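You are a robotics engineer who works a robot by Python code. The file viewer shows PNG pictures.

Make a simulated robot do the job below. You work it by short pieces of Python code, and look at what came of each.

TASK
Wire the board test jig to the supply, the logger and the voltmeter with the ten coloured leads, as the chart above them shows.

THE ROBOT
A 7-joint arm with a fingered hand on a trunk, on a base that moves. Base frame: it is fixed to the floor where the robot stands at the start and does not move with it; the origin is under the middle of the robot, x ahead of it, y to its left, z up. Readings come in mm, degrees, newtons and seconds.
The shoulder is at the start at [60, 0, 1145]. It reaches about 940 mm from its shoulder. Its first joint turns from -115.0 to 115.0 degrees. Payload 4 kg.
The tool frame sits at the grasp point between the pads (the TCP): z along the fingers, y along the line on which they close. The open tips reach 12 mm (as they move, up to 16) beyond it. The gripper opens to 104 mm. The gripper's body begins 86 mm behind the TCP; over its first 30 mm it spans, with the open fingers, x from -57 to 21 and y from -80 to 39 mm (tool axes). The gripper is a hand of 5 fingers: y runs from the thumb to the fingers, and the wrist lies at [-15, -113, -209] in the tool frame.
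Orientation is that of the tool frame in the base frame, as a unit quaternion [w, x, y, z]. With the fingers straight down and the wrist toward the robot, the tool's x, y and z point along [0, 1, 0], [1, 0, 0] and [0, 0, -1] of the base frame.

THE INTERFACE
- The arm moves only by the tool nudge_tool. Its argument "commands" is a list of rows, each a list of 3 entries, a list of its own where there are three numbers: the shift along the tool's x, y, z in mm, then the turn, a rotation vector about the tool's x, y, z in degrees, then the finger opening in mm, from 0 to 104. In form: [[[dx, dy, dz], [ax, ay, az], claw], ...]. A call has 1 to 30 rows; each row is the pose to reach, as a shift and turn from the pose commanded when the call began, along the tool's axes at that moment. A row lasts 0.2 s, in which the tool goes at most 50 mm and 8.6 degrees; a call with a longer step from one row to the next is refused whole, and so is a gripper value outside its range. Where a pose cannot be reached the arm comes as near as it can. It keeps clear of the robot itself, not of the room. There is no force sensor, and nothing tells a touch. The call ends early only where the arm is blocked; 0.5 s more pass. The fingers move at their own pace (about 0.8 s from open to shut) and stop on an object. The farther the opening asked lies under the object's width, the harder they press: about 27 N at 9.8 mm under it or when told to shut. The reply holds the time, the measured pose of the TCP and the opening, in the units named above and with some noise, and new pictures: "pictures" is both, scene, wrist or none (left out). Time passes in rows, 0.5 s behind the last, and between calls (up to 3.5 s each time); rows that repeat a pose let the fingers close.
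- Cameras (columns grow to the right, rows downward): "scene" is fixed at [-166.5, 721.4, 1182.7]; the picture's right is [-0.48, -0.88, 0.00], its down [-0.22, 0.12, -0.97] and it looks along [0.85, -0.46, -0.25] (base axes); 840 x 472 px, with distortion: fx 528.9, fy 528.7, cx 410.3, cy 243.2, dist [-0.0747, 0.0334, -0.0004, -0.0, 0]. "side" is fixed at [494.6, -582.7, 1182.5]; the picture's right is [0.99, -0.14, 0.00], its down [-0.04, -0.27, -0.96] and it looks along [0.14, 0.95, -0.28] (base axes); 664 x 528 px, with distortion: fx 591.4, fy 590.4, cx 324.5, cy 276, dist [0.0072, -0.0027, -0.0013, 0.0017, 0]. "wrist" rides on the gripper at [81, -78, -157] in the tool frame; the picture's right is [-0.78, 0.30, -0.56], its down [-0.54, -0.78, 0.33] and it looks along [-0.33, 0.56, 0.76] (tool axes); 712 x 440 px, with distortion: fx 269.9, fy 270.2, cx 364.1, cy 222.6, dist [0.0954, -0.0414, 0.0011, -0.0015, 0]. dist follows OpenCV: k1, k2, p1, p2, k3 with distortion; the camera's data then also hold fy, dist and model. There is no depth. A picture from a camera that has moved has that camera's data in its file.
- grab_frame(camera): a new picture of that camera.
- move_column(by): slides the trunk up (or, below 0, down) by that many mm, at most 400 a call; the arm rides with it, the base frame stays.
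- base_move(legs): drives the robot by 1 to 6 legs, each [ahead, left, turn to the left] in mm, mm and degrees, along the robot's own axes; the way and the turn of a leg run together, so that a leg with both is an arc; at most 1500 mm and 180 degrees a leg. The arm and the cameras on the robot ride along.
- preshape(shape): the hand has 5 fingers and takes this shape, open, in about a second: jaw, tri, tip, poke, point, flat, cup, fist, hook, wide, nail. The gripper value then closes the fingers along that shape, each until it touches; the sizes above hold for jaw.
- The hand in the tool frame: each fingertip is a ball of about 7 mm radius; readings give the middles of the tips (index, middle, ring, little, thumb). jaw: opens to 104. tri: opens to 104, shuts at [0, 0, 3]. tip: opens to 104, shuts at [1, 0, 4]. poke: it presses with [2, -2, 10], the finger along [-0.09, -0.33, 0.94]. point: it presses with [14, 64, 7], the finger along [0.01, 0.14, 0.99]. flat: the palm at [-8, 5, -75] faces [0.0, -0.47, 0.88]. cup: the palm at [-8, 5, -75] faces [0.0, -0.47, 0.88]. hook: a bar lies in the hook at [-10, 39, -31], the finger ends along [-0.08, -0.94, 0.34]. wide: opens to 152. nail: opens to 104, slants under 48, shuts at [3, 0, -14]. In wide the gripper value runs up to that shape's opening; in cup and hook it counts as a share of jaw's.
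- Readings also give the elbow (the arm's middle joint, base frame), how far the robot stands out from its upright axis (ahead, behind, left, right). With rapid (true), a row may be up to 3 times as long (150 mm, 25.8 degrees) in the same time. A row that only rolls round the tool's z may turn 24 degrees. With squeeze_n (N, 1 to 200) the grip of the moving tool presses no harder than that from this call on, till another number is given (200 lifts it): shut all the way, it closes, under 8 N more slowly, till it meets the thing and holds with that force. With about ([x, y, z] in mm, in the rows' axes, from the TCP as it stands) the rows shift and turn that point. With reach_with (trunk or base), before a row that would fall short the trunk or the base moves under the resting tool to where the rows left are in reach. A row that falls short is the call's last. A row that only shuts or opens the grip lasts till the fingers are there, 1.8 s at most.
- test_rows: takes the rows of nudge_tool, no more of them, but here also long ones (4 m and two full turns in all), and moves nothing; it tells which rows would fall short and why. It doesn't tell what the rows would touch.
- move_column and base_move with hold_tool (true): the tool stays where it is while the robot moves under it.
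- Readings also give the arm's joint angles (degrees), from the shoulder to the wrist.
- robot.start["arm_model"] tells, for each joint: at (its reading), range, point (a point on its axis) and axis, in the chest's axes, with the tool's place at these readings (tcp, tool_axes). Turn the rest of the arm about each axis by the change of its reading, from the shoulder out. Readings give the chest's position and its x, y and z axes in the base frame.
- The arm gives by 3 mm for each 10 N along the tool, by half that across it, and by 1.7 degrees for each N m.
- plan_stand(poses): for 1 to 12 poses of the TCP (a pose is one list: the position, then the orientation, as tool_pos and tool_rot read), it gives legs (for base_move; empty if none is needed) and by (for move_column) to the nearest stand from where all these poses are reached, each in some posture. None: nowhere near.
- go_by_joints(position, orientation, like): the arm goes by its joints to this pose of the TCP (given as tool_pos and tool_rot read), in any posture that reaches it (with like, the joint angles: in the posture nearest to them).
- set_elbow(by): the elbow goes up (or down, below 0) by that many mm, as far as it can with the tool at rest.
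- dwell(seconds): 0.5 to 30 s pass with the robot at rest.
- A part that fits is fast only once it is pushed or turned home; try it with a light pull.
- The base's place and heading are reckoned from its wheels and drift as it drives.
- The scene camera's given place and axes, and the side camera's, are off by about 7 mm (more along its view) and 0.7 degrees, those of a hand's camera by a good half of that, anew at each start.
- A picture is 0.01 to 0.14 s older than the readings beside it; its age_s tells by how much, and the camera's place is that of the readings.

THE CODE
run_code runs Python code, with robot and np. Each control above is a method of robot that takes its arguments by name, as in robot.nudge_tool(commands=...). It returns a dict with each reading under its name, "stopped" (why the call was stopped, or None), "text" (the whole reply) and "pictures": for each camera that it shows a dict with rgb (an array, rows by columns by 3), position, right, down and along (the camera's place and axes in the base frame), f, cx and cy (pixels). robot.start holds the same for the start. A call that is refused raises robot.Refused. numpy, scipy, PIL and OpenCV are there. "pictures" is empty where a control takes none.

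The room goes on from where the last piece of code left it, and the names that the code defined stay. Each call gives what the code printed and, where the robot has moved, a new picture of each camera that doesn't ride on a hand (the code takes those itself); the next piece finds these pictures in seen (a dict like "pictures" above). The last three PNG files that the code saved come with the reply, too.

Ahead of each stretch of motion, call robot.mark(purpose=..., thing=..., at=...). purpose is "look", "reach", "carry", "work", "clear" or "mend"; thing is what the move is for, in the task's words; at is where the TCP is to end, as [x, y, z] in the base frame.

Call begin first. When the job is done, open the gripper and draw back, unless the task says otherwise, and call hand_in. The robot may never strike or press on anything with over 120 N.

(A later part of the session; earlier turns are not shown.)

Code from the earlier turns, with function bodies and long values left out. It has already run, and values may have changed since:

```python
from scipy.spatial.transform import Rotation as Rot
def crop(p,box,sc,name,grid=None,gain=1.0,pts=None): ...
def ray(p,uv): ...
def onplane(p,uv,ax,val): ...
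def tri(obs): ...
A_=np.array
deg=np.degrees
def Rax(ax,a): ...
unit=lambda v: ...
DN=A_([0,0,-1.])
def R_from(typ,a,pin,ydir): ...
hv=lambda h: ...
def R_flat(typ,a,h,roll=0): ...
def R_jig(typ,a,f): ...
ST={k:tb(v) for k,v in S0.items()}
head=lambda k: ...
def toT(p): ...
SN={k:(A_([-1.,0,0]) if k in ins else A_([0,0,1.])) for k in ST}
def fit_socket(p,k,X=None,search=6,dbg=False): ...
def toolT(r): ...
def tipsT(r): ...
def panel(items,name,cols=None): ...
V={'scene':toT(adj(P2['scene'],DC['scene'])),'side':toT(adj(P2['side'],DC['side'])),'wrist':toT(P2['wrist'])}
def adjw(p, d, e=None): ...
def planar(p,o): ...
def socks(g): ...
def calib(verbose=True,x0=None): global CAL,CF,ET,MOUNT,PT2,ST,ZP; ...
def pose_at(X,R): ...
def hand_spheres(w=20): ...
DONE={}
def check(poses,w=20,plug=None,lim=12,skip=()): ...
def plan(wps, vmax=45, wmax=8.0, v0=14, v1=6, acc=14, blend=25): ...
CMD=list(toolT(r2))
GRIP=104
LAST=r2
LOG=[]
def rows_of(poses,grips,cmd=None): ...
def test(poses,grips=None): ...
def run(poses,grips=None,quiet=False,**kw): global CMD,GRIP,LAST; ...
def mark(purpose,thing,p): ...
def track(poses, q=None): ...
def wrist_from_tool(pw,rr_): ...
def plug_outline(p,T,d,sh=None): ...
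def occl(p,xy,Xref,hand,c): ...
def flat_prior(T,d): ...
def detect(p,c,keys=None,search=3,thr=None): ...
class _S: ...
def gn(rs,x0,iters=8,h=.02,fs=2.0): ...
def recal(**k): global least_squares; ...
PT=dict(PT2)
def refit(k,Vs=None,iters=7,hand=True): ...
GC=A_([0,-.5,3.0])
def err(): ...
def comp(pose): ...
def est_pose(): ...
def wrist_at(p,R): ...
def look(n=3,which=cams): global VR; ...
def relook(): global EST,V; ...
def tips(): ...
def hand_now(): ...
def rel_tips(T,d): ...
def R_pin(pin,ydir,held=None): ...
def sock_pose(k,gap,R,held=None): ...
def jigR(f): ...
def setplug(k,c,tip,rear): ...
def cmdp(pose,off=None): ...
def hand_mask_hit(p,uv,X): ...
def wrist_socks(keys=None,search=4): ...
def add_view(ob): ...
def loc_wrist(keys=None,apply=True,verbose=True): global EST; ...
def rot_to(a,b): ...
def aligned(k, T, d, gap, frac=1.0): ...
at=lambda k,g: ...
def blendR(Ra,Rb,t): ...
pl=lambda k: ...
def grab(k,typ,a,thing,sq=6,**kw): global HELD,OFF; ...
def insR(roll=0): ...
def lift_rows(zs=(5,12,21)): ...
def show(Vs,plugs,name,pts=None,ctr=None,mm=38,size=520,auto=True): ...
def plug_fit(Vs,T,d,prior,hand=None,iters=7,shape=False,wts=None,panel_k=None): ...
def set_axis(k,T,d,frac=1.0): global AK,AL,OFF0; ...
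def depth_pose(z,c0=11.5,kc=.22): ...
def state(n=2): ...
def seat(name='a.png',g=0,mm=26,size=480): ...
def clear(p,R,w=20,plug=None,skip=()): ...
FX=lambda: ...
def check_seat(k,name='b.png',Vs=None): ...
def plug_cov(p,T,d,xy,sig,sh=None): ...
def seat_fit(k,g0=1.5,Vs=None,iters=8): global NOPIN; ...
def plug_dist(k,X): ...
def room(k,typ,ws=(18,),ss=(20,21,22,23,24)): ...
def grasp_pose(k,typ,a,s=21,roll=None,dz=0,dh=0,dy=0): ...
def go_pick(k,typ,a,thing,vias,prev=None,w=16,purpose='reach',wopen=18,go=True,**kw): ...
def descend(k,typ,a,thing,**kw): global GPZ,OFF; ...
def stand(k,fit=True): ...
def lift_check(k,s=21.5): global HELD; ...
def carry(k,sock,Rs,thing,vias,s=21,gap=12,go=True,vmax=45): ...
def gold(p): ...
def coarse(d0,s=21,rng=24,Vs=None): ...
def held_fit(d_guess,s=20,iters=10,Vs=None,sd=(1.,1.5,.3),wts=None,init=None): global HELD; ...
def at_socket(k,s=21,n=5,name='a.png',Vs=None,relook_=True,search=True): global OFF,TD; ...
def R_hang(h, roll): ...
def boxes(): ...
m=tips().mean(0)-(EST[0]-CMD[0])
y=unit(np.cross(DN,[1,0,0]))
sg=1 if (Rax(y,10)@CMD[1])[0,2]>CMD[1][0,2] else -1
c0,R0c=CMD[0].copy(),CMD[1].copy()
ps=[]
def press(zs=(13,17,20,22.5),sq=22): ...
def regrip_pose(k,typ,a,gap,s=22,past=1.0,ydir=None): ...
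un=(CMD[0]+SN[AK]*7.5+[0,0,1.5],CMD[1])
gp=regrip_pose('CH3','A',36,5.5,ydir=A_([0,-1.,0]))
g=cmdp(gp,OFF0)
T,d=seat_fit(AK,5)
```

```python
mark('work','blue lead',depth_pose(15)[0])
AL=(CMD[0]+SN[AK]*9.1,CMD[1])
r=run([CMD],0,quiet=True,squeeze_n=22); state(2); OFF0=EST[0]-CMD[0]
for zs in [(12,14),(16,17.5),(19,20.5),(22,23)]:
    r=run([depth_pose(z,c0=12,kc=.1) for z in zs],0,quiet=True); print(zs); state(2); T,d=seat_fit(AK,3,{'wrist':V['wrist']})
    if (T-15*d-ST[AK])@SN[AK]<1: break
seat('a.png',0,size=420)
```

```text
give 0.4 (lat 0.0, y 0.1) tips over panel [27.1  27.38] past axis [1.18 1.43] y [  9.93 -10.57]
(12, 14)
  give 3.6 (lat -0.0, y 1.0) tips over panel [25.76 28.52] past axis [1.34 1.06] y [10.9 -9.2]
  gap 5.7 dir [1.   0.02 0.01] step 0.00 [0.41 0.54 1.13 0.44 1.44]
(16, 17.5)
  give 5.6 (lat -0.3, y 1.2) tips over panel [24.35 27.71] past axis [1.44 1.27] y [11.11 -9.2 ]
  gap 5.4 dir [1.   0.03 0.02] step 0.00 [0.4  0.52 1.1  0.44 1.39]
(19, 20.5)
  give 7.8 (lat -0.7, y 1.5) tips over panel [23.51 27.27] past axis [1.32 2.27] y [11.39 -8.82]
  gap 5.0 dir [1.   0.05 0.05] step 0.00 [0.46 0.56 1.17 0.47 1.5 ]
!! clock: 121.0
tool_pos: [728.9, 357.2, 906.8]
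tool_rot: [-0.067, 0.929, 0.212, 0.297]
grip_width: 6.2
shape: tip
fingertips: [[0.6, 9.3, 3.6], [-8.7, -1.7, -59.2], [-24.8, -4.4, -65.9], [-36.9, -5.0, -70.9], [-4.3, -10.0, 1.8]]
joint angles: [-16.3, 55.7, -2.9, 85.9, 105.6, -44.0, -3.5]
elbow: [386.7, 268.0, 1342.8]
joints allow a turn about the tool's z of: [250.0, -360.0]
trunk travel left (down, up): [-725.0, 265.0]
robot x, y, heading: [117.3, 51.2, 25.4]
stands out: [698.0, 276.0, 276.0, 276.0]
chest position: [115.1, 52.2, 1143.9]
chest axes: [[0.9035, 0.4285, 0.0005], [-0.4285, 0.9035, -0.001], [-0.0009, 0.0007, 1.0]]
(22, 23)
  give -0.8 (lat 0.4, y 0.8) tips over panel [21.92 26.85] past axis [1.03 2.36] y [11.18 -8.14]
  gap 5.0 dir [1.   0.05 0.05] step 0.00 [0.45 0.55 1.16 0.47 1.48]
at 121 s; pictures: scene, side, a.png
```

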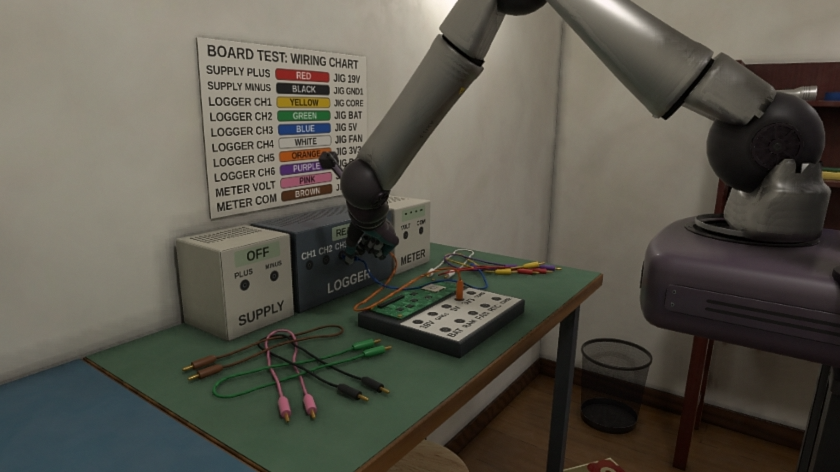

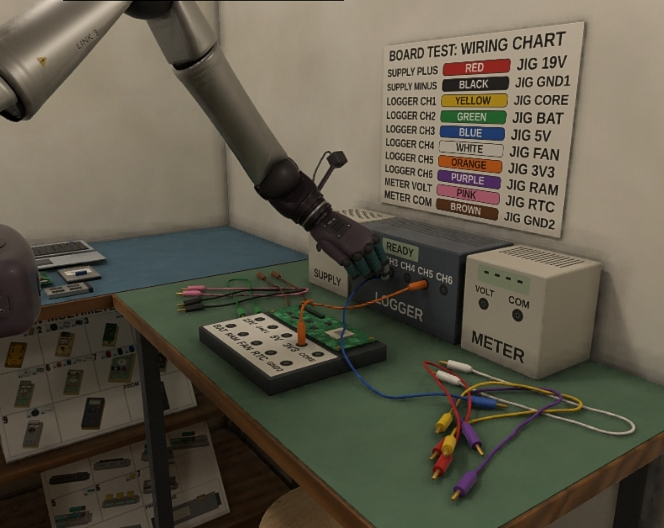

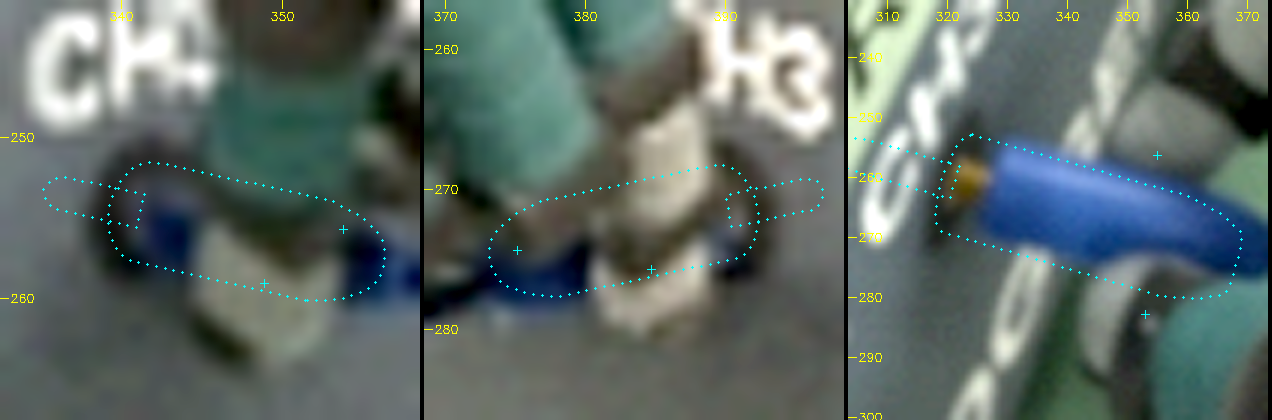

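```python
print(LAST['stopped'])
CMD=list(depth_pose(23,c0=12,kc=.1))
def run(poses,grips=None,quiet=False,**kw):
    global CMD,GRIP,LAST
    grips=GRIP if grips is None else grips
    if np.isscalar(grips): grips=[grips]*len(poses)
    r=robot.nudge_tool(commands=rows_of(poses,grips),**kw); LAST=r; GRIP=grips[-1]
    p,R=toolT(r); CMD=list(poses[-1]); e=p-CMD[0]; er=deg(Rot.from_matrix(R@CMD[1].T).as_rotvec()); LOG.append((CMD[0],CMD[1],r))
    if r['stopped'] or np.linalg.norm(e)>16: print('!!',r['stopped'],r['text']); CMD=[p,R]
    if not quiet: print('at',p,'err',e,'grip',r['grip_width'],'q',A_(r['joint angles']).round())
    return r
def push_pose(z,yaw=0,lat=0,dy=0):
    # yaw>0 brings the thumb toward the panel; turn about the pinch centre
    n=SN[AK]; R=AL[1]; y=unit(R[:,1]-(R[:,1]@n)*n); zt=R[:,2]; l=unit(zt-(zt@n)*n)
    p=AL[0]-n*z+l*lat+y*dy; m=p+R@GC; dR=Rax(np.cross(y,n),yaw)
    return (m+dR@(p-m),dR@R)
def gap_now(g0=3):
    T,d=seat_fit(AK,g0,{'wrist':V['wrist']}); return (T-15*d-ST[AK])@SN[AK]
mark('mend','blue lead',depth_pose(15)[0])
for z,yw in [(18,4),(18,9),(18,14)]:
    r=run([push_pose(z,yw)],0,quiet=True); print(z,yw); state(2)
    if gap_now()<1: break
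seat('a.png',0,size=420)
```

```text
None
18 4
  give 3.7 (lat -1.0, y 1.1) tips over panel [22.65 25.72] past axis [0.17 2.2 ] y [ 11.1  -10.57]
  gap 4.9 dir [1.   0.04 0.05] step 0.01 [0.46 0.61 1.19 0.61 1.51]
18 9
  give 3.2 (lat -0.7, y 0.9) tips over panel [22.96 24.13] past axis [0.49 2.47] y [ 10.86 -11.  ]
  gap 4.3 dir [0.99 0.04 0.09] step 0.01 [0.41 0.56 1.04 0.55 1.32]
18 14
  give 2.6 (lat -1.3, y 0.5) tips over panel [23.18 25.  ] past axis [-0.15  2.19] y [ 10.31 -10.32]
  gap 4.1 dir [0.99 0.04 0.1 ] step 0.24 [0.42 0.62 1.08 0.61 1.38]
at 123 s; pictures: scene, side, a.png
```

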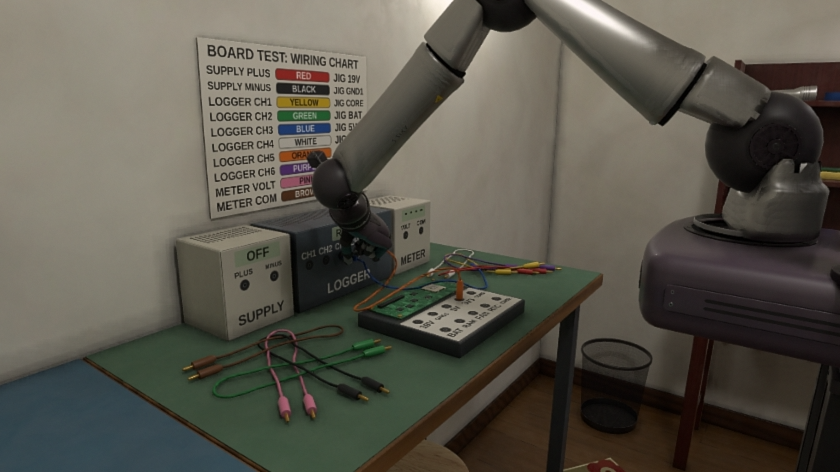

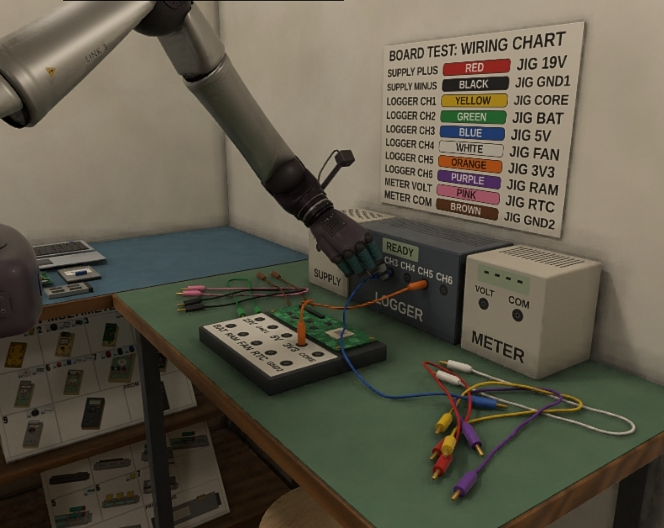

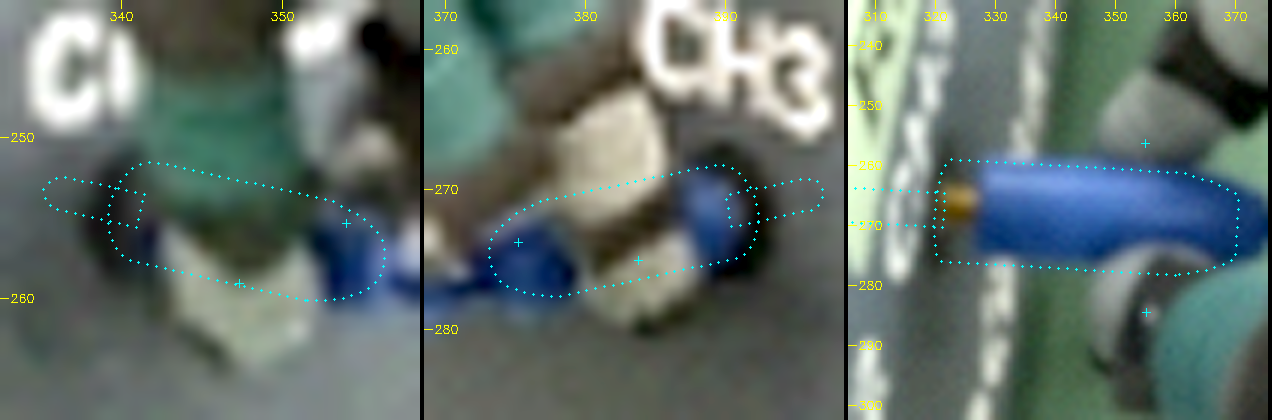

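```python
for z,yw,la in [(20.5,14,-.8),(22.5,14,-.8),(24,14,-.5)]:
    r=run([push_pose(z,yw,la)],0,quiet=True); print(z,yw); state(2)
    if gap_now()<1: break
seat('a.png',0,size=420)
```

```text
20.5 14
  give 4.3 (lat -0.8, y 0.7) tips over panel [22.43 25.47] past axis [-0.45  1.63] y [10.52 -9.91]
  gap 3.8 dir [1.   0.04 0.09] step 0.24 [0.42 0.59 1.08 0.53 1.38]
22.5 14
  give 2.6 (lat -0.4, y 0.8) tips over panel [18.73 20.54] past axis [-0.03  2.41] y [10.67 -9.66]
  gap -0.3 dir [1.   0.02 0.04] step 0.00 [0.43 0.67 1.27 0.56 1.65]
at 125 s; pictures: scene, side, a.png
```

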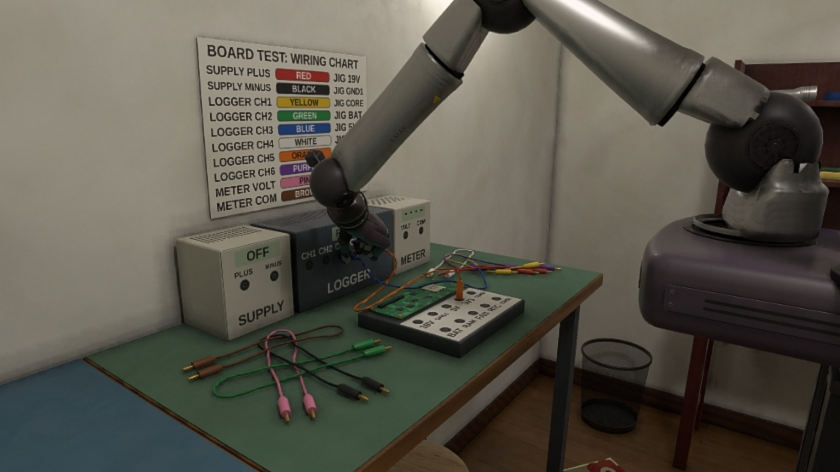

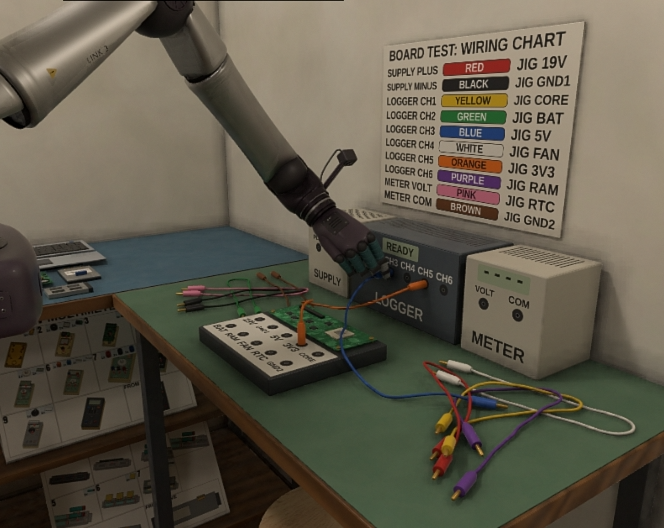

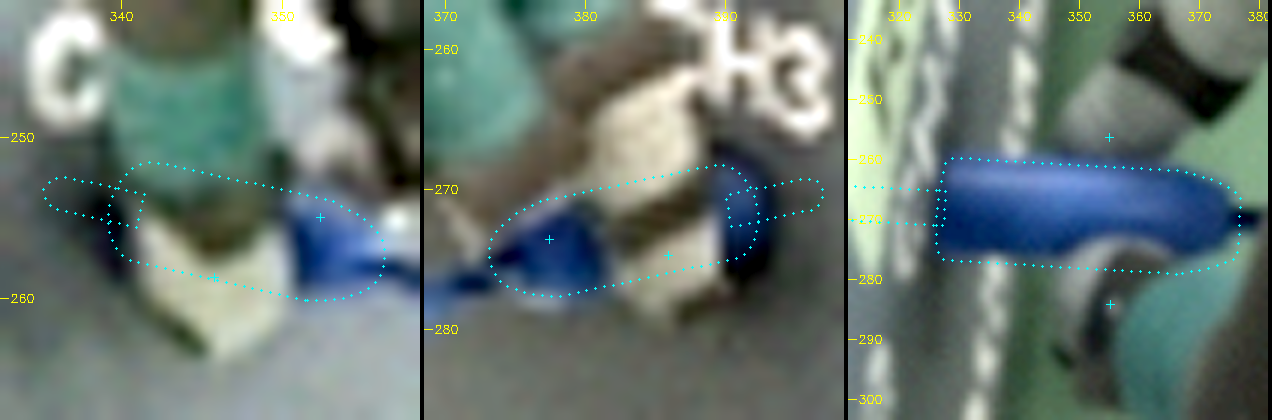

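```python
mark('work','blue lead',push_pose(17.5,14,-.8)[0])
r=run([push_pose(20,14,-.8),push_pose(17.5,14,-.8)],0)
state(3); print('gap',gap_now(0)); seat()
```

```text
at [815.52   1.66 906.7 ] err [-0.05 -1.05 -0.3 ] grip 5.6 q [-16.  59.   0.  77. 116. -57.  -4.]
  give -0.9 (lat -1.0, y 0.4) tips over panel [20.21 20.57] past axis [-0.68  0.56] y [ 10.26 -11.15]
  gap -0.2 dir [1. 0. 0.] step 0.00 [0.39 0.67 1.28 0.55 1.66]
gap -0.2389982408801643
at 126 s; pictures: scene, side, a.png
```

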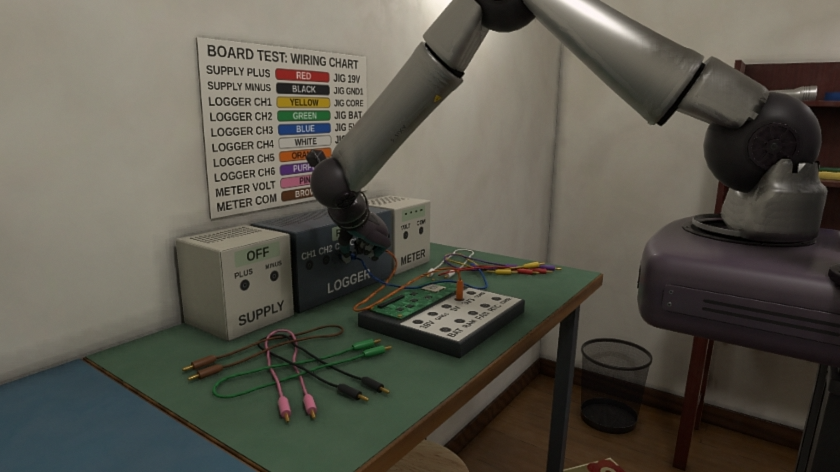

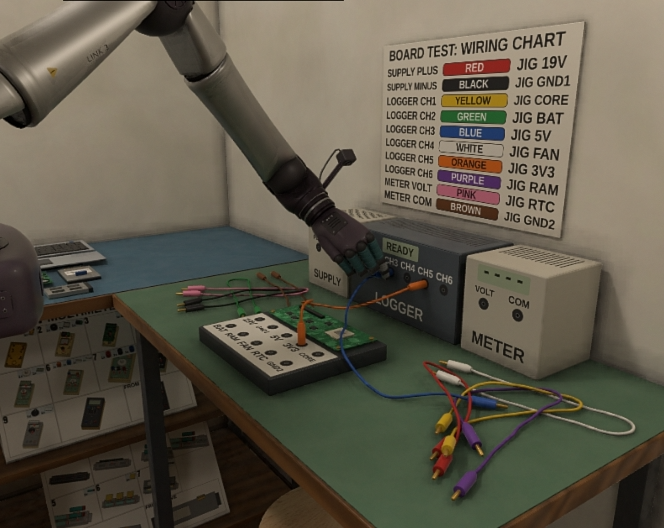

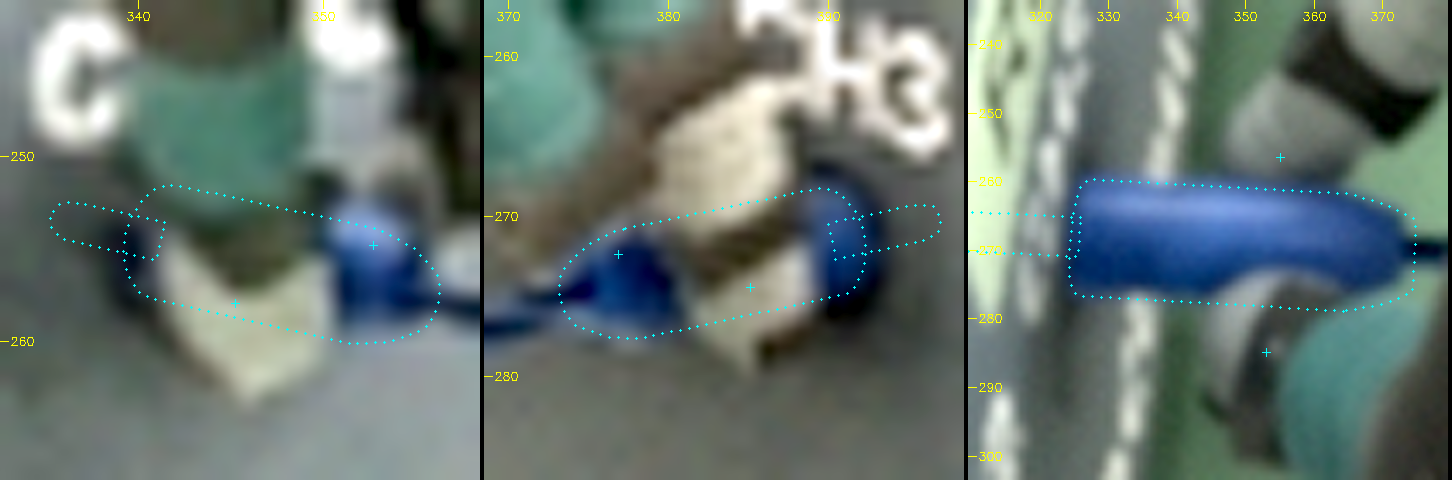

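```python
DONE=set(DONE)|{'CH3'} if isinstance(DONE,set) else {**DONE,'CH3':'blue'}
print(DONE)
look(14)
crop(V['side'],(400,345,600,510),7,'a.png',grid=20,gain=1.4)
crop(V['scene'],(410,238,580,295),8,'b.png',grid=20,gain=1.4)
from PIL import Image
Image.fromarray(np.clip(V['wrist']['rgb'],0,255).astype('uint8')).resize((1424,880),Image.LANCZOS).save('c.png')
```

```text
{'3V3': 'orange', 'CH5': 'orange', 'CH3': 'blue'}
at 126 s; pictures: a.png, b.png, c.png
```

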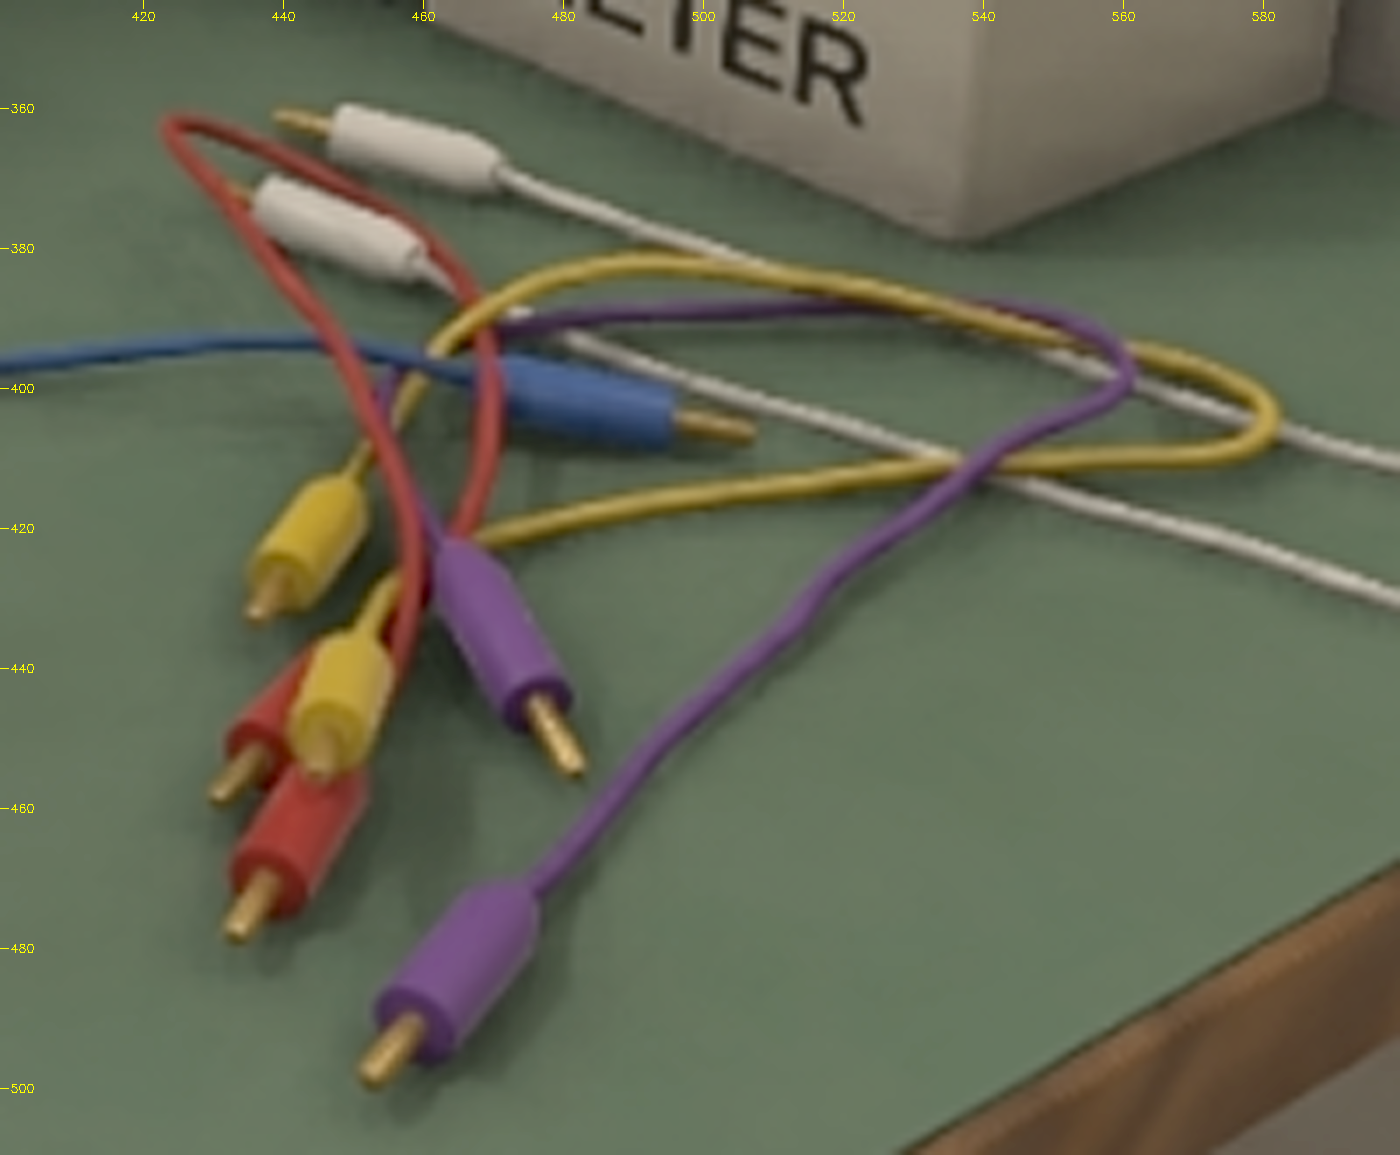

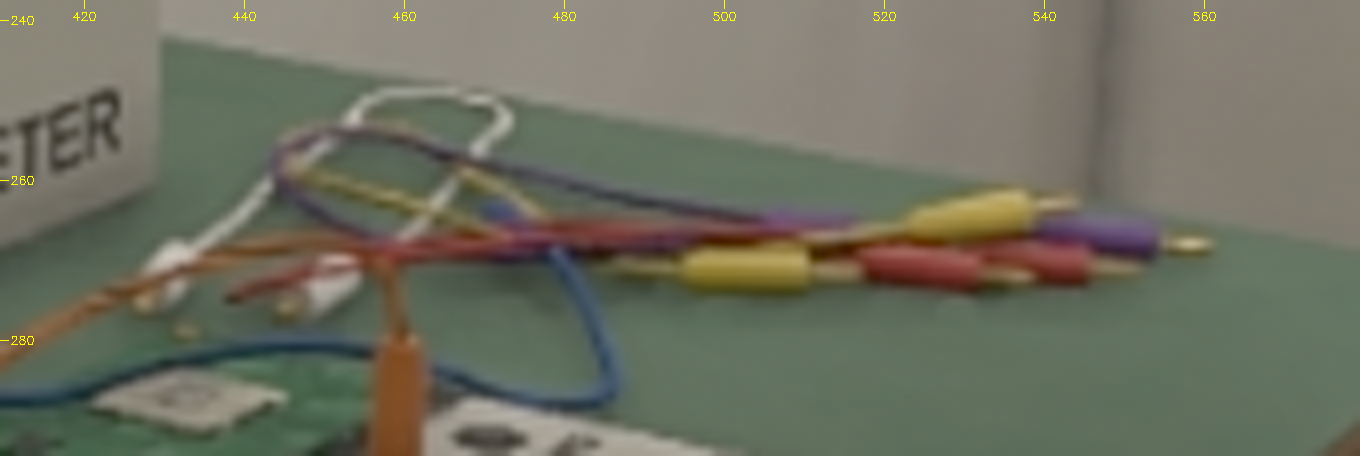

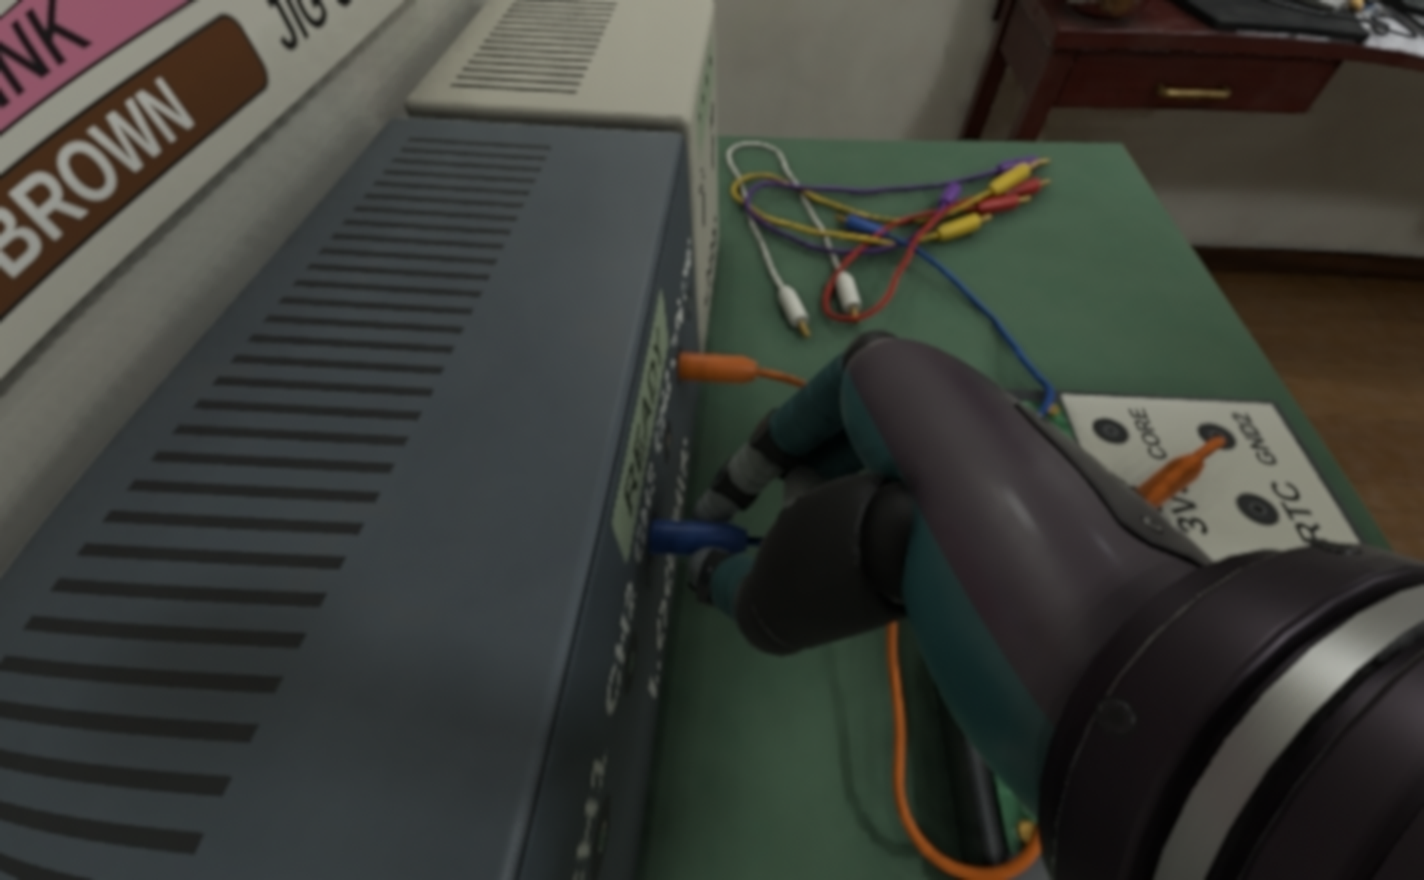

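```python
crop(V['wrist'],(355,60,540,180),8,'c.png',grid=10,gain=1.4)
crop(V['side'],(425,378,490,462),14,'a.png',grid=10,gain=1.5)
```

```text
at 126 s; pictures: c.png, a.png
```

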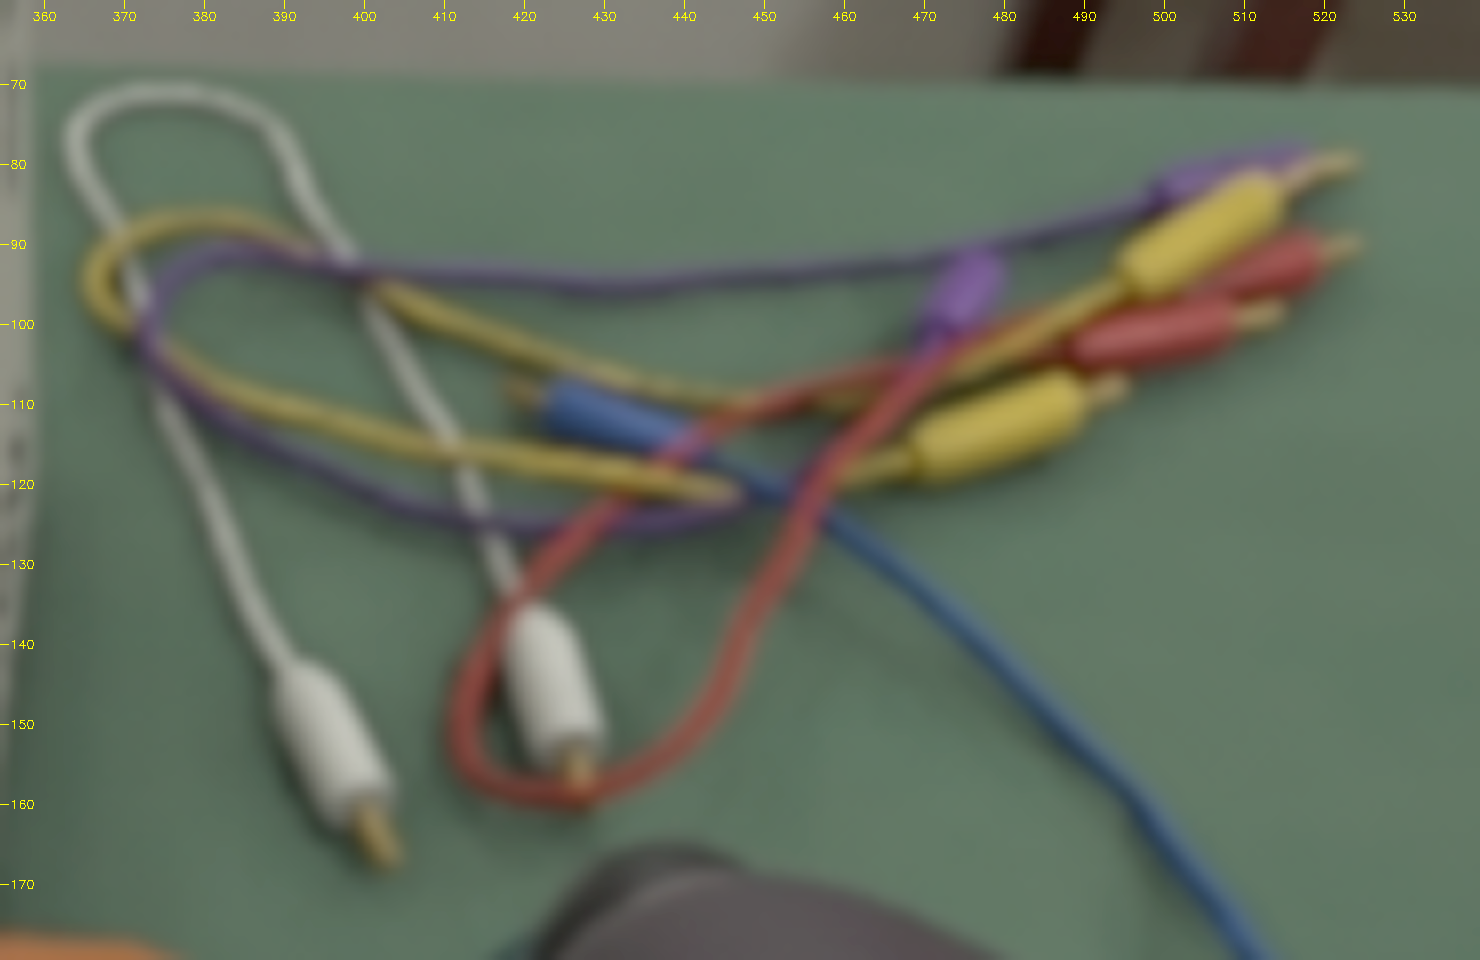

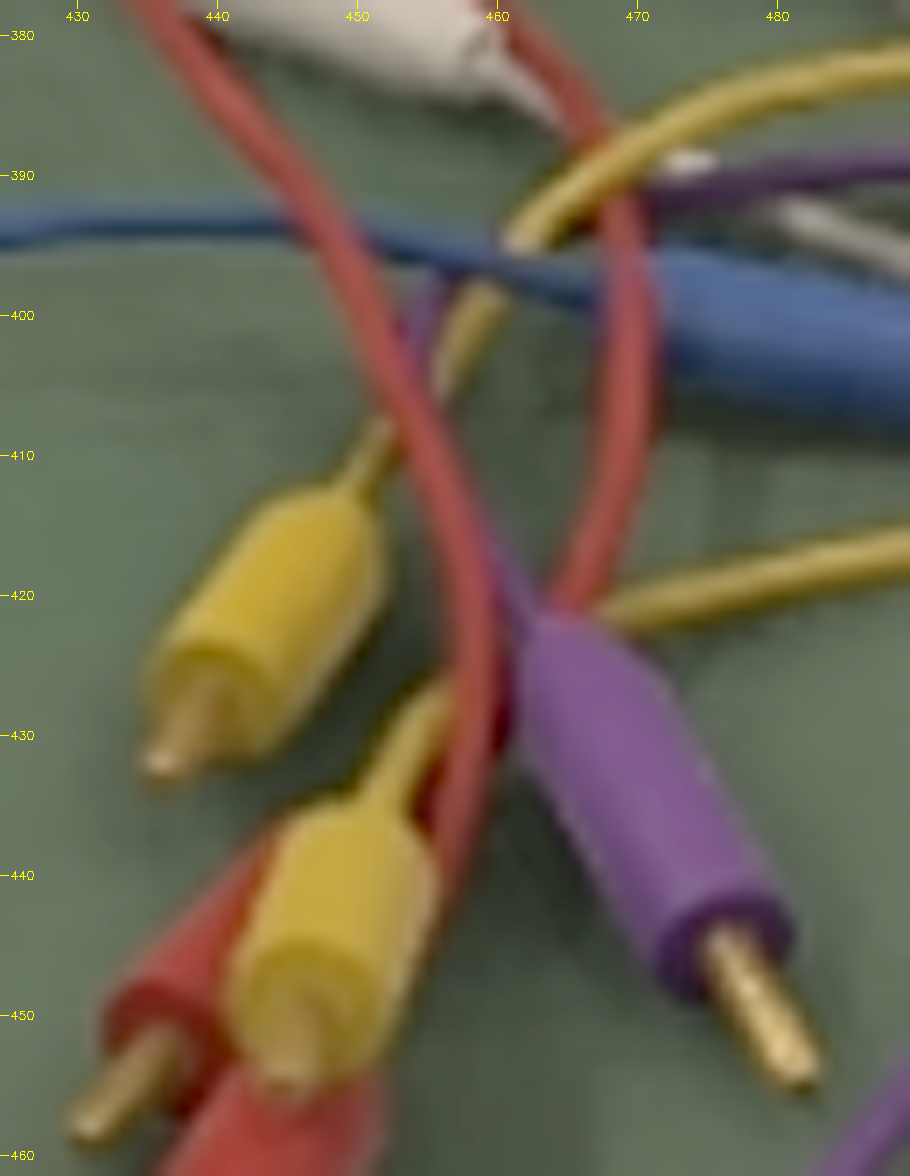

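```python
obs={'yellow1':(dict(side=(436.1,432.1),wrist=(495.8,107.6),scene=(517.3,271.5)),dict(side=(449.9,412.5),wrist=(468.3,117.4),scene=(494.3,271))),
'yellow2':(dict(side=(445.6,454.3),scene=(544.5,262.9)),dict(side=(451.3,435),wrist=(494.8,95.4),scene=(522.6,266))),
'red1':(dict(side=(430.8,458.2),wrist=(515,98.6),scene=(538.9,271.9)),dict(wrist=(489,103.3),scene=(516.8,270),side=(447,436))),
'red2':(dict(side=(433.2,477.6),wrist=(524.8,90),scene=(552.3,271)),None),
'purple1':(None,dict(side=(463,421.8),wrist=(471.4,101.8))),
'purple2':(dict(side=(452.6,498.5),wrist=(524.3,79.5),scene=(561.1,268.1)),dict(side=(475.2,471.6),wrist=(498.5,83.9))),
'blue2':(dict(side=(507.6,406.4),wrist=(417.4,108)),dict(side=(468.8,398.5),wrist=(443.5,116.4)))}
for k,o in obs.items():
    for nm,q in zip('TR',o):
        if q: X,e=tri([(V[c],uv) for c,uv in q.items()]); print(k,nm,X,e)
print([ (c,V[c]['position']) for c in V])
print(onplane(V['side'],[(482,454.5),(449,451.6),(467,388),(469,398),(459,396),(424,362),(561,395),(527,387)],2,830))
print(PT)
```

```text
yellow1 T [ 620.19 -327.55  828.92] [array([-0.9,  0.4]), array([-0.4, -0.4]), array([-0.1, -0.1])]
yellow1 R [ 665.43 -304.3   827.41] [array([-1.5,  1. ]), array([-0.5, -1. ]), array([-0.3, -0.1])]
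yellow2 T [ 579.8  -381.09  843.83] [array([-0.4,  0.8]), array([-0.2, -0.3])]
yellow2 R [ 619.38 -350.72  836.2 ] [array([-1. ,  1.2]), array([ 0. , -0.9]), array([-0.5, -0.1])]
red1 T [ 582.3  -358.37  826.64] [array([-0.6,  0.2]), array([-0.1, -0.6]), array([-0.1,  0.2])]
red1 R [ 626.93 -339.55  828.01] [array([0.3, 0.1]), array([-0.1, -0. ]), array([0.3, 0.1])]
red2 T [ 560.7  -383.84  826.63] [array([-0.5,  0.1]), array([-0.2, -0.3]), array([-0. ,  0.1])]
purple1 R [ 657.41 -334.32  833.21] [array([-0.,  0.]), array([-0., -0.])]
purple2 T [ 552.75 -417.7   826.55] [array([-0.4,  0.1]), array([-0.1, -0.3]), array([-0. ,  0.1])]
purple2 R [ 600.71 -401.6   827.27] [array([-1.3,  0.5]), array([-0.6, -0.5])]
blue2 T [ 741.45 -329.94  823.93] [array([-0.4,  0.3]), array([-0.2, -0.3])]
blue2 R [ 705.13 -298.16  831.72] [array([-1.2,  0.5]), array([-0.7, -0.8])]
[('scene', array([ 165.41,  715.39, 1175.71])), ('side', array([ 183.61, -742.32, 1188.36])), ('wrist', array([ 803.59,   86.8 , 1081.64]))]
[[ 628.13 -388.02  830.  ]
 [ 603.74 -364.34  830.  ]
 [ 729.46 -275.11  830.  ]
 [ 711.07 -295.14  830.  ]
 [ 704.79 -284.29  830.  ]
 [ 740.05 -184.81  830.  ]
 [ 811.5  -356.3   830.  ]
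 [ 794.94 -317.9   830.  ]]
{'white1': (array([ 765.24, -187.21,  826.61]), array([ 781.6 , -235.41,  826.61])), 'white2': (array([ 732.69, -203.39,  826.61]), array([ 742.7 , -253.3 ,  826.61])), 'red1': (array([ 566.76, -163.85,  826.61]), array([ 591.73, -208.21,  826.61])), 'red2': (array([ 536.28, -174.67,  826.61]), array([ 559.55, -219.94,  826.61])), 'yellow1': (array([ 531.94, -275.82,  826.61]), array([ 582.83, -276.86,  826.61])), 'yellow2': (array([ 541.53, -303.64,  826.61]), array([ 592.42, -304.68,  826.61])), 'purple1': (array([ 513.85, -369.78,  826.61]), array([ 563.79, -359.94,  826.61])), 'purple2': (array([ 527.14, -399.45,  826.61]), array([ 576.92, -388.78,  826.61])), 'brown1': (array([800.44, 367.31, 826.61]), array([794.15, 316.8 , 826.61])), 'brown2': (array([771.12, 377.5 , 826.61]), array([763.1 , 327.23, 826.61])), 'pink1': (array([590.58, 362.63, 826.61]), array([633.06, 334.59, 826.61])), 'pink2': (array([571.87, 339.52, 826.61]), array([613.5 , 310.23, 826.61])), 'black1': (array([547.  , 269.85, 826.61]), array([597.91, 270.  , 826.61])), 'black2': (array([535.87, 240.97, 826.61]), array([586.56, 236.4 , 826.61])), 'green1': (array([643.98, 123.89, 826.61]), array([660.47, 172.04, 826.61])), 'green2': (array([616.2 , 131.92, 826.61]), array([632.5 , 180.14, 826.61])), 'blue2': (array([ 651.53, -163.71,  825.53]), array([ 644.17, -213.13,  827.59]))}
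at 126 s; pictures: none, as the robot has not moved
```

```python
ini={'yellow1':([620.2,-327.5,827],[665.4,-304.3,827]),'yellow2':([579.8,-381,843.8],[619.4,-350.7,836.2]),'red1':([582.3,-358.4,826.6],[626.9,-339.5,828]),
'red2':([560.7,-383.8,826.6],[604,-361,827]),'purple1':([625,-372,838],[657.4,-334.3,833.2]),'purple2':([552.7,-417.7,826.5],[600.7,-401.6,827]),'blue2':([741.5,-330,824],[705,-298,831.7])}
# purple1 tip: along the side ray, 50 mm from its rear
rr=ray(V['side'],(482,454.5))[0]; o=V['side']['position']; ts=np.arange(600,720,.25); dd=np.linalg.norm(o+np.outer(ts,rr)-A_([657.4,-334.3,833.2]),axis=1)
c=[o+t*rr for t,a,b in zip(ts,dd,dd[1:]) if (a-50)*(b-50)<0]; print(c)
ini['purple1']=(c[0],ini['purple1'][1])
def fit3(k,T,d,Vs=None,iters=9,hand=None,w=4.):
    T0=A_(T,float); d0=unit(d)
    T,d,inf=plug_fit(Vs or V,T0,d0,lambda T,d:np.r_[(T-T0)/w,(T-50*d-T0+50*d0)/w],hand,iters=iters)
    PT[k]=(T,T-50*d); print(k,T,T-50*d,'head %.1f pitch %.1f'%(head(k),deg(np.arcsin(d[2]))),round(inf['step'],2)); return T,d
ps_=[]
for k,(T,R_) in ini.items():
    T=A_(T,float); d=unit(T-A_(R_)); PT[k]=(T,T-50*d); ps_.append((T,d))
ps2=[fit3(k,*pl(k),w=1.5) for k in ini]
for k in ('white1','white2'): ps2.append(refit(k,hand=False))
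show(V,ps2,'a.png',ctr=A_([630,-350,828.]),mm=95,size=640)
```

```text
[array([ 639.06, -379.31,  821.19])]
yellow1 [ 620.34 -328.01  828.59] [ 664.91 -305.51  826.01] head -153.2 pitch 3.0 0.01
yellow2 [ 579.68 -380.25  844.21] [ 619.47 -351.54  834.6 ] head -144.2 pitch 11.1 0.0
red1 [ 582.44 -357.37  825.94] [ 630.76 -344.6   827.46] head -165.2 pitch -1.7 0.0
red2 [ 561.05 -384.04  826.39] [ 605.35 -360.96  824.31] head -152.5 pitch 2.4 0.0
purple1 [ 636.14 -381.7   823.03] [ 655.78 -336.8   832.93] head -113.6 pitch -11.4 0.0
purple2 [ 552.47 -417.43  826.14] [ 599.95 -401.75  826.57] head -161.7 pitch -0.5 0.0
blue2 [ 741.47 -330.13  824.33] [ 705.77 -295.81  831.25] head -43.9 pitch -8.0 0.01
white1 [ 766.83 -187.48  826.38] moved [ 1.6  -0.27 -0.23] head 107.7 step 0.0 [0.09 0.15 0.08 0.13 0.11]
white2 [ 731.87 -203.11  825.34] moved [-0.82  0.27 -1.28] head 99.3 step 0.03 [0.07 0.14 0.07 0.14 0.1 ]
at 126 s; pictures: a.png
```

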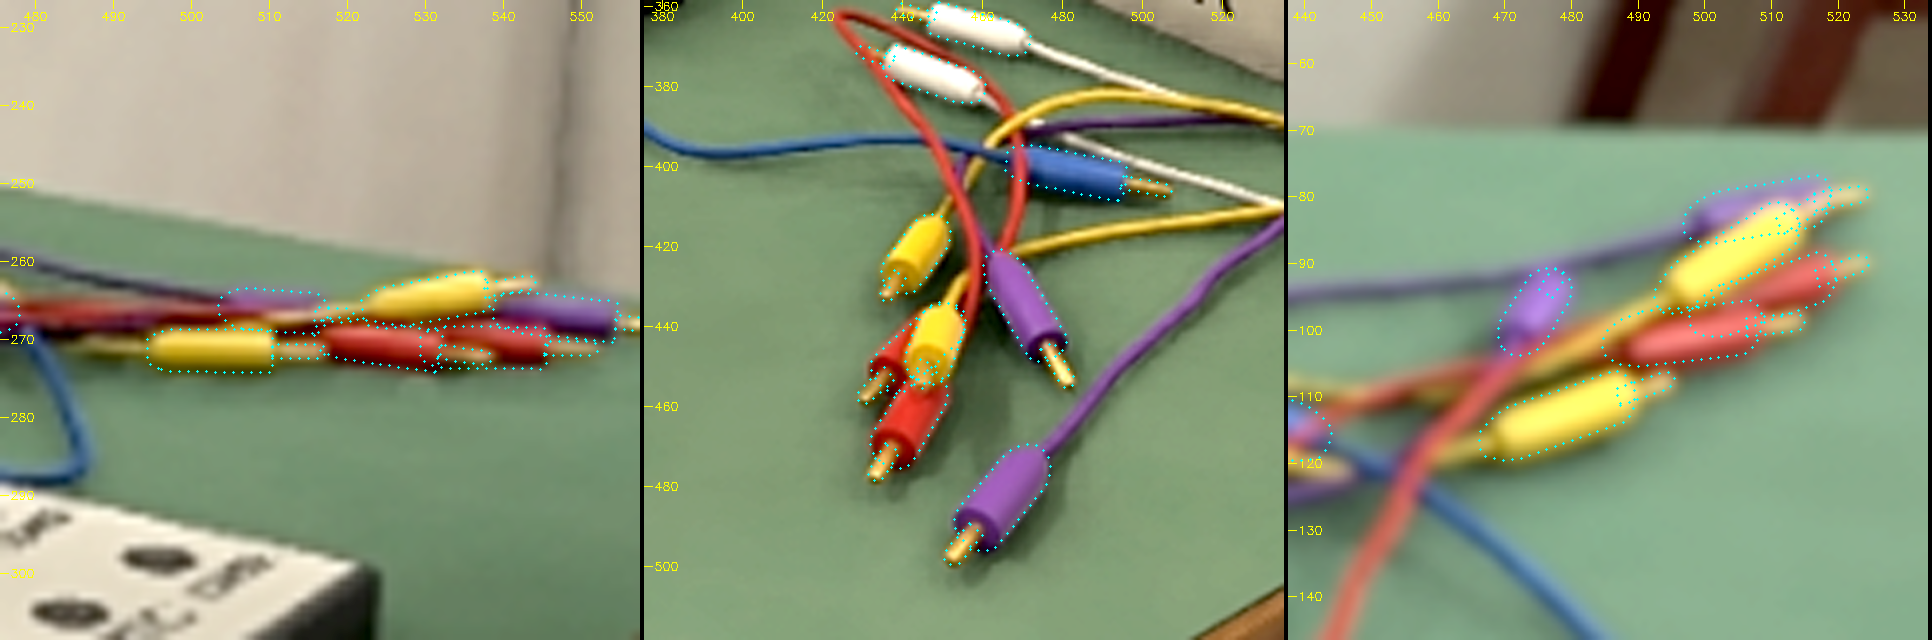

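```python
crop(V['scene'],(175,318,400,428),7,'a.png',grid=20,gain=1.7)
crop(V['side'],(170,265,320,325),10,'b.png',grid=20,gain=1.7)
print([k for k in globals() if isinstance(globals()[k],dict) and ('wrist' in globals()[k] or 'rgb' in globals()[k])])
import os; print(sorted(os.listdir('.')))
```

```text
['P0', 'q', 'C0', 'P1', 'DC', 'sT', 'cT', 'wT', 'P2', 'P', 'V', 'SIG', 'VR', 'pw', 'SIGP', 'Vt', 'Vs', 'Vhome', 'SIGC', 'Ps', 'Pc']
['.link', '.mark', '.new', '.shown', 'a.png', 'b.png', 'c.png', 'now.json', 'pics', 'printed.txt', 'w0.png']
at 126 s; pictures: a.png, b.png
```

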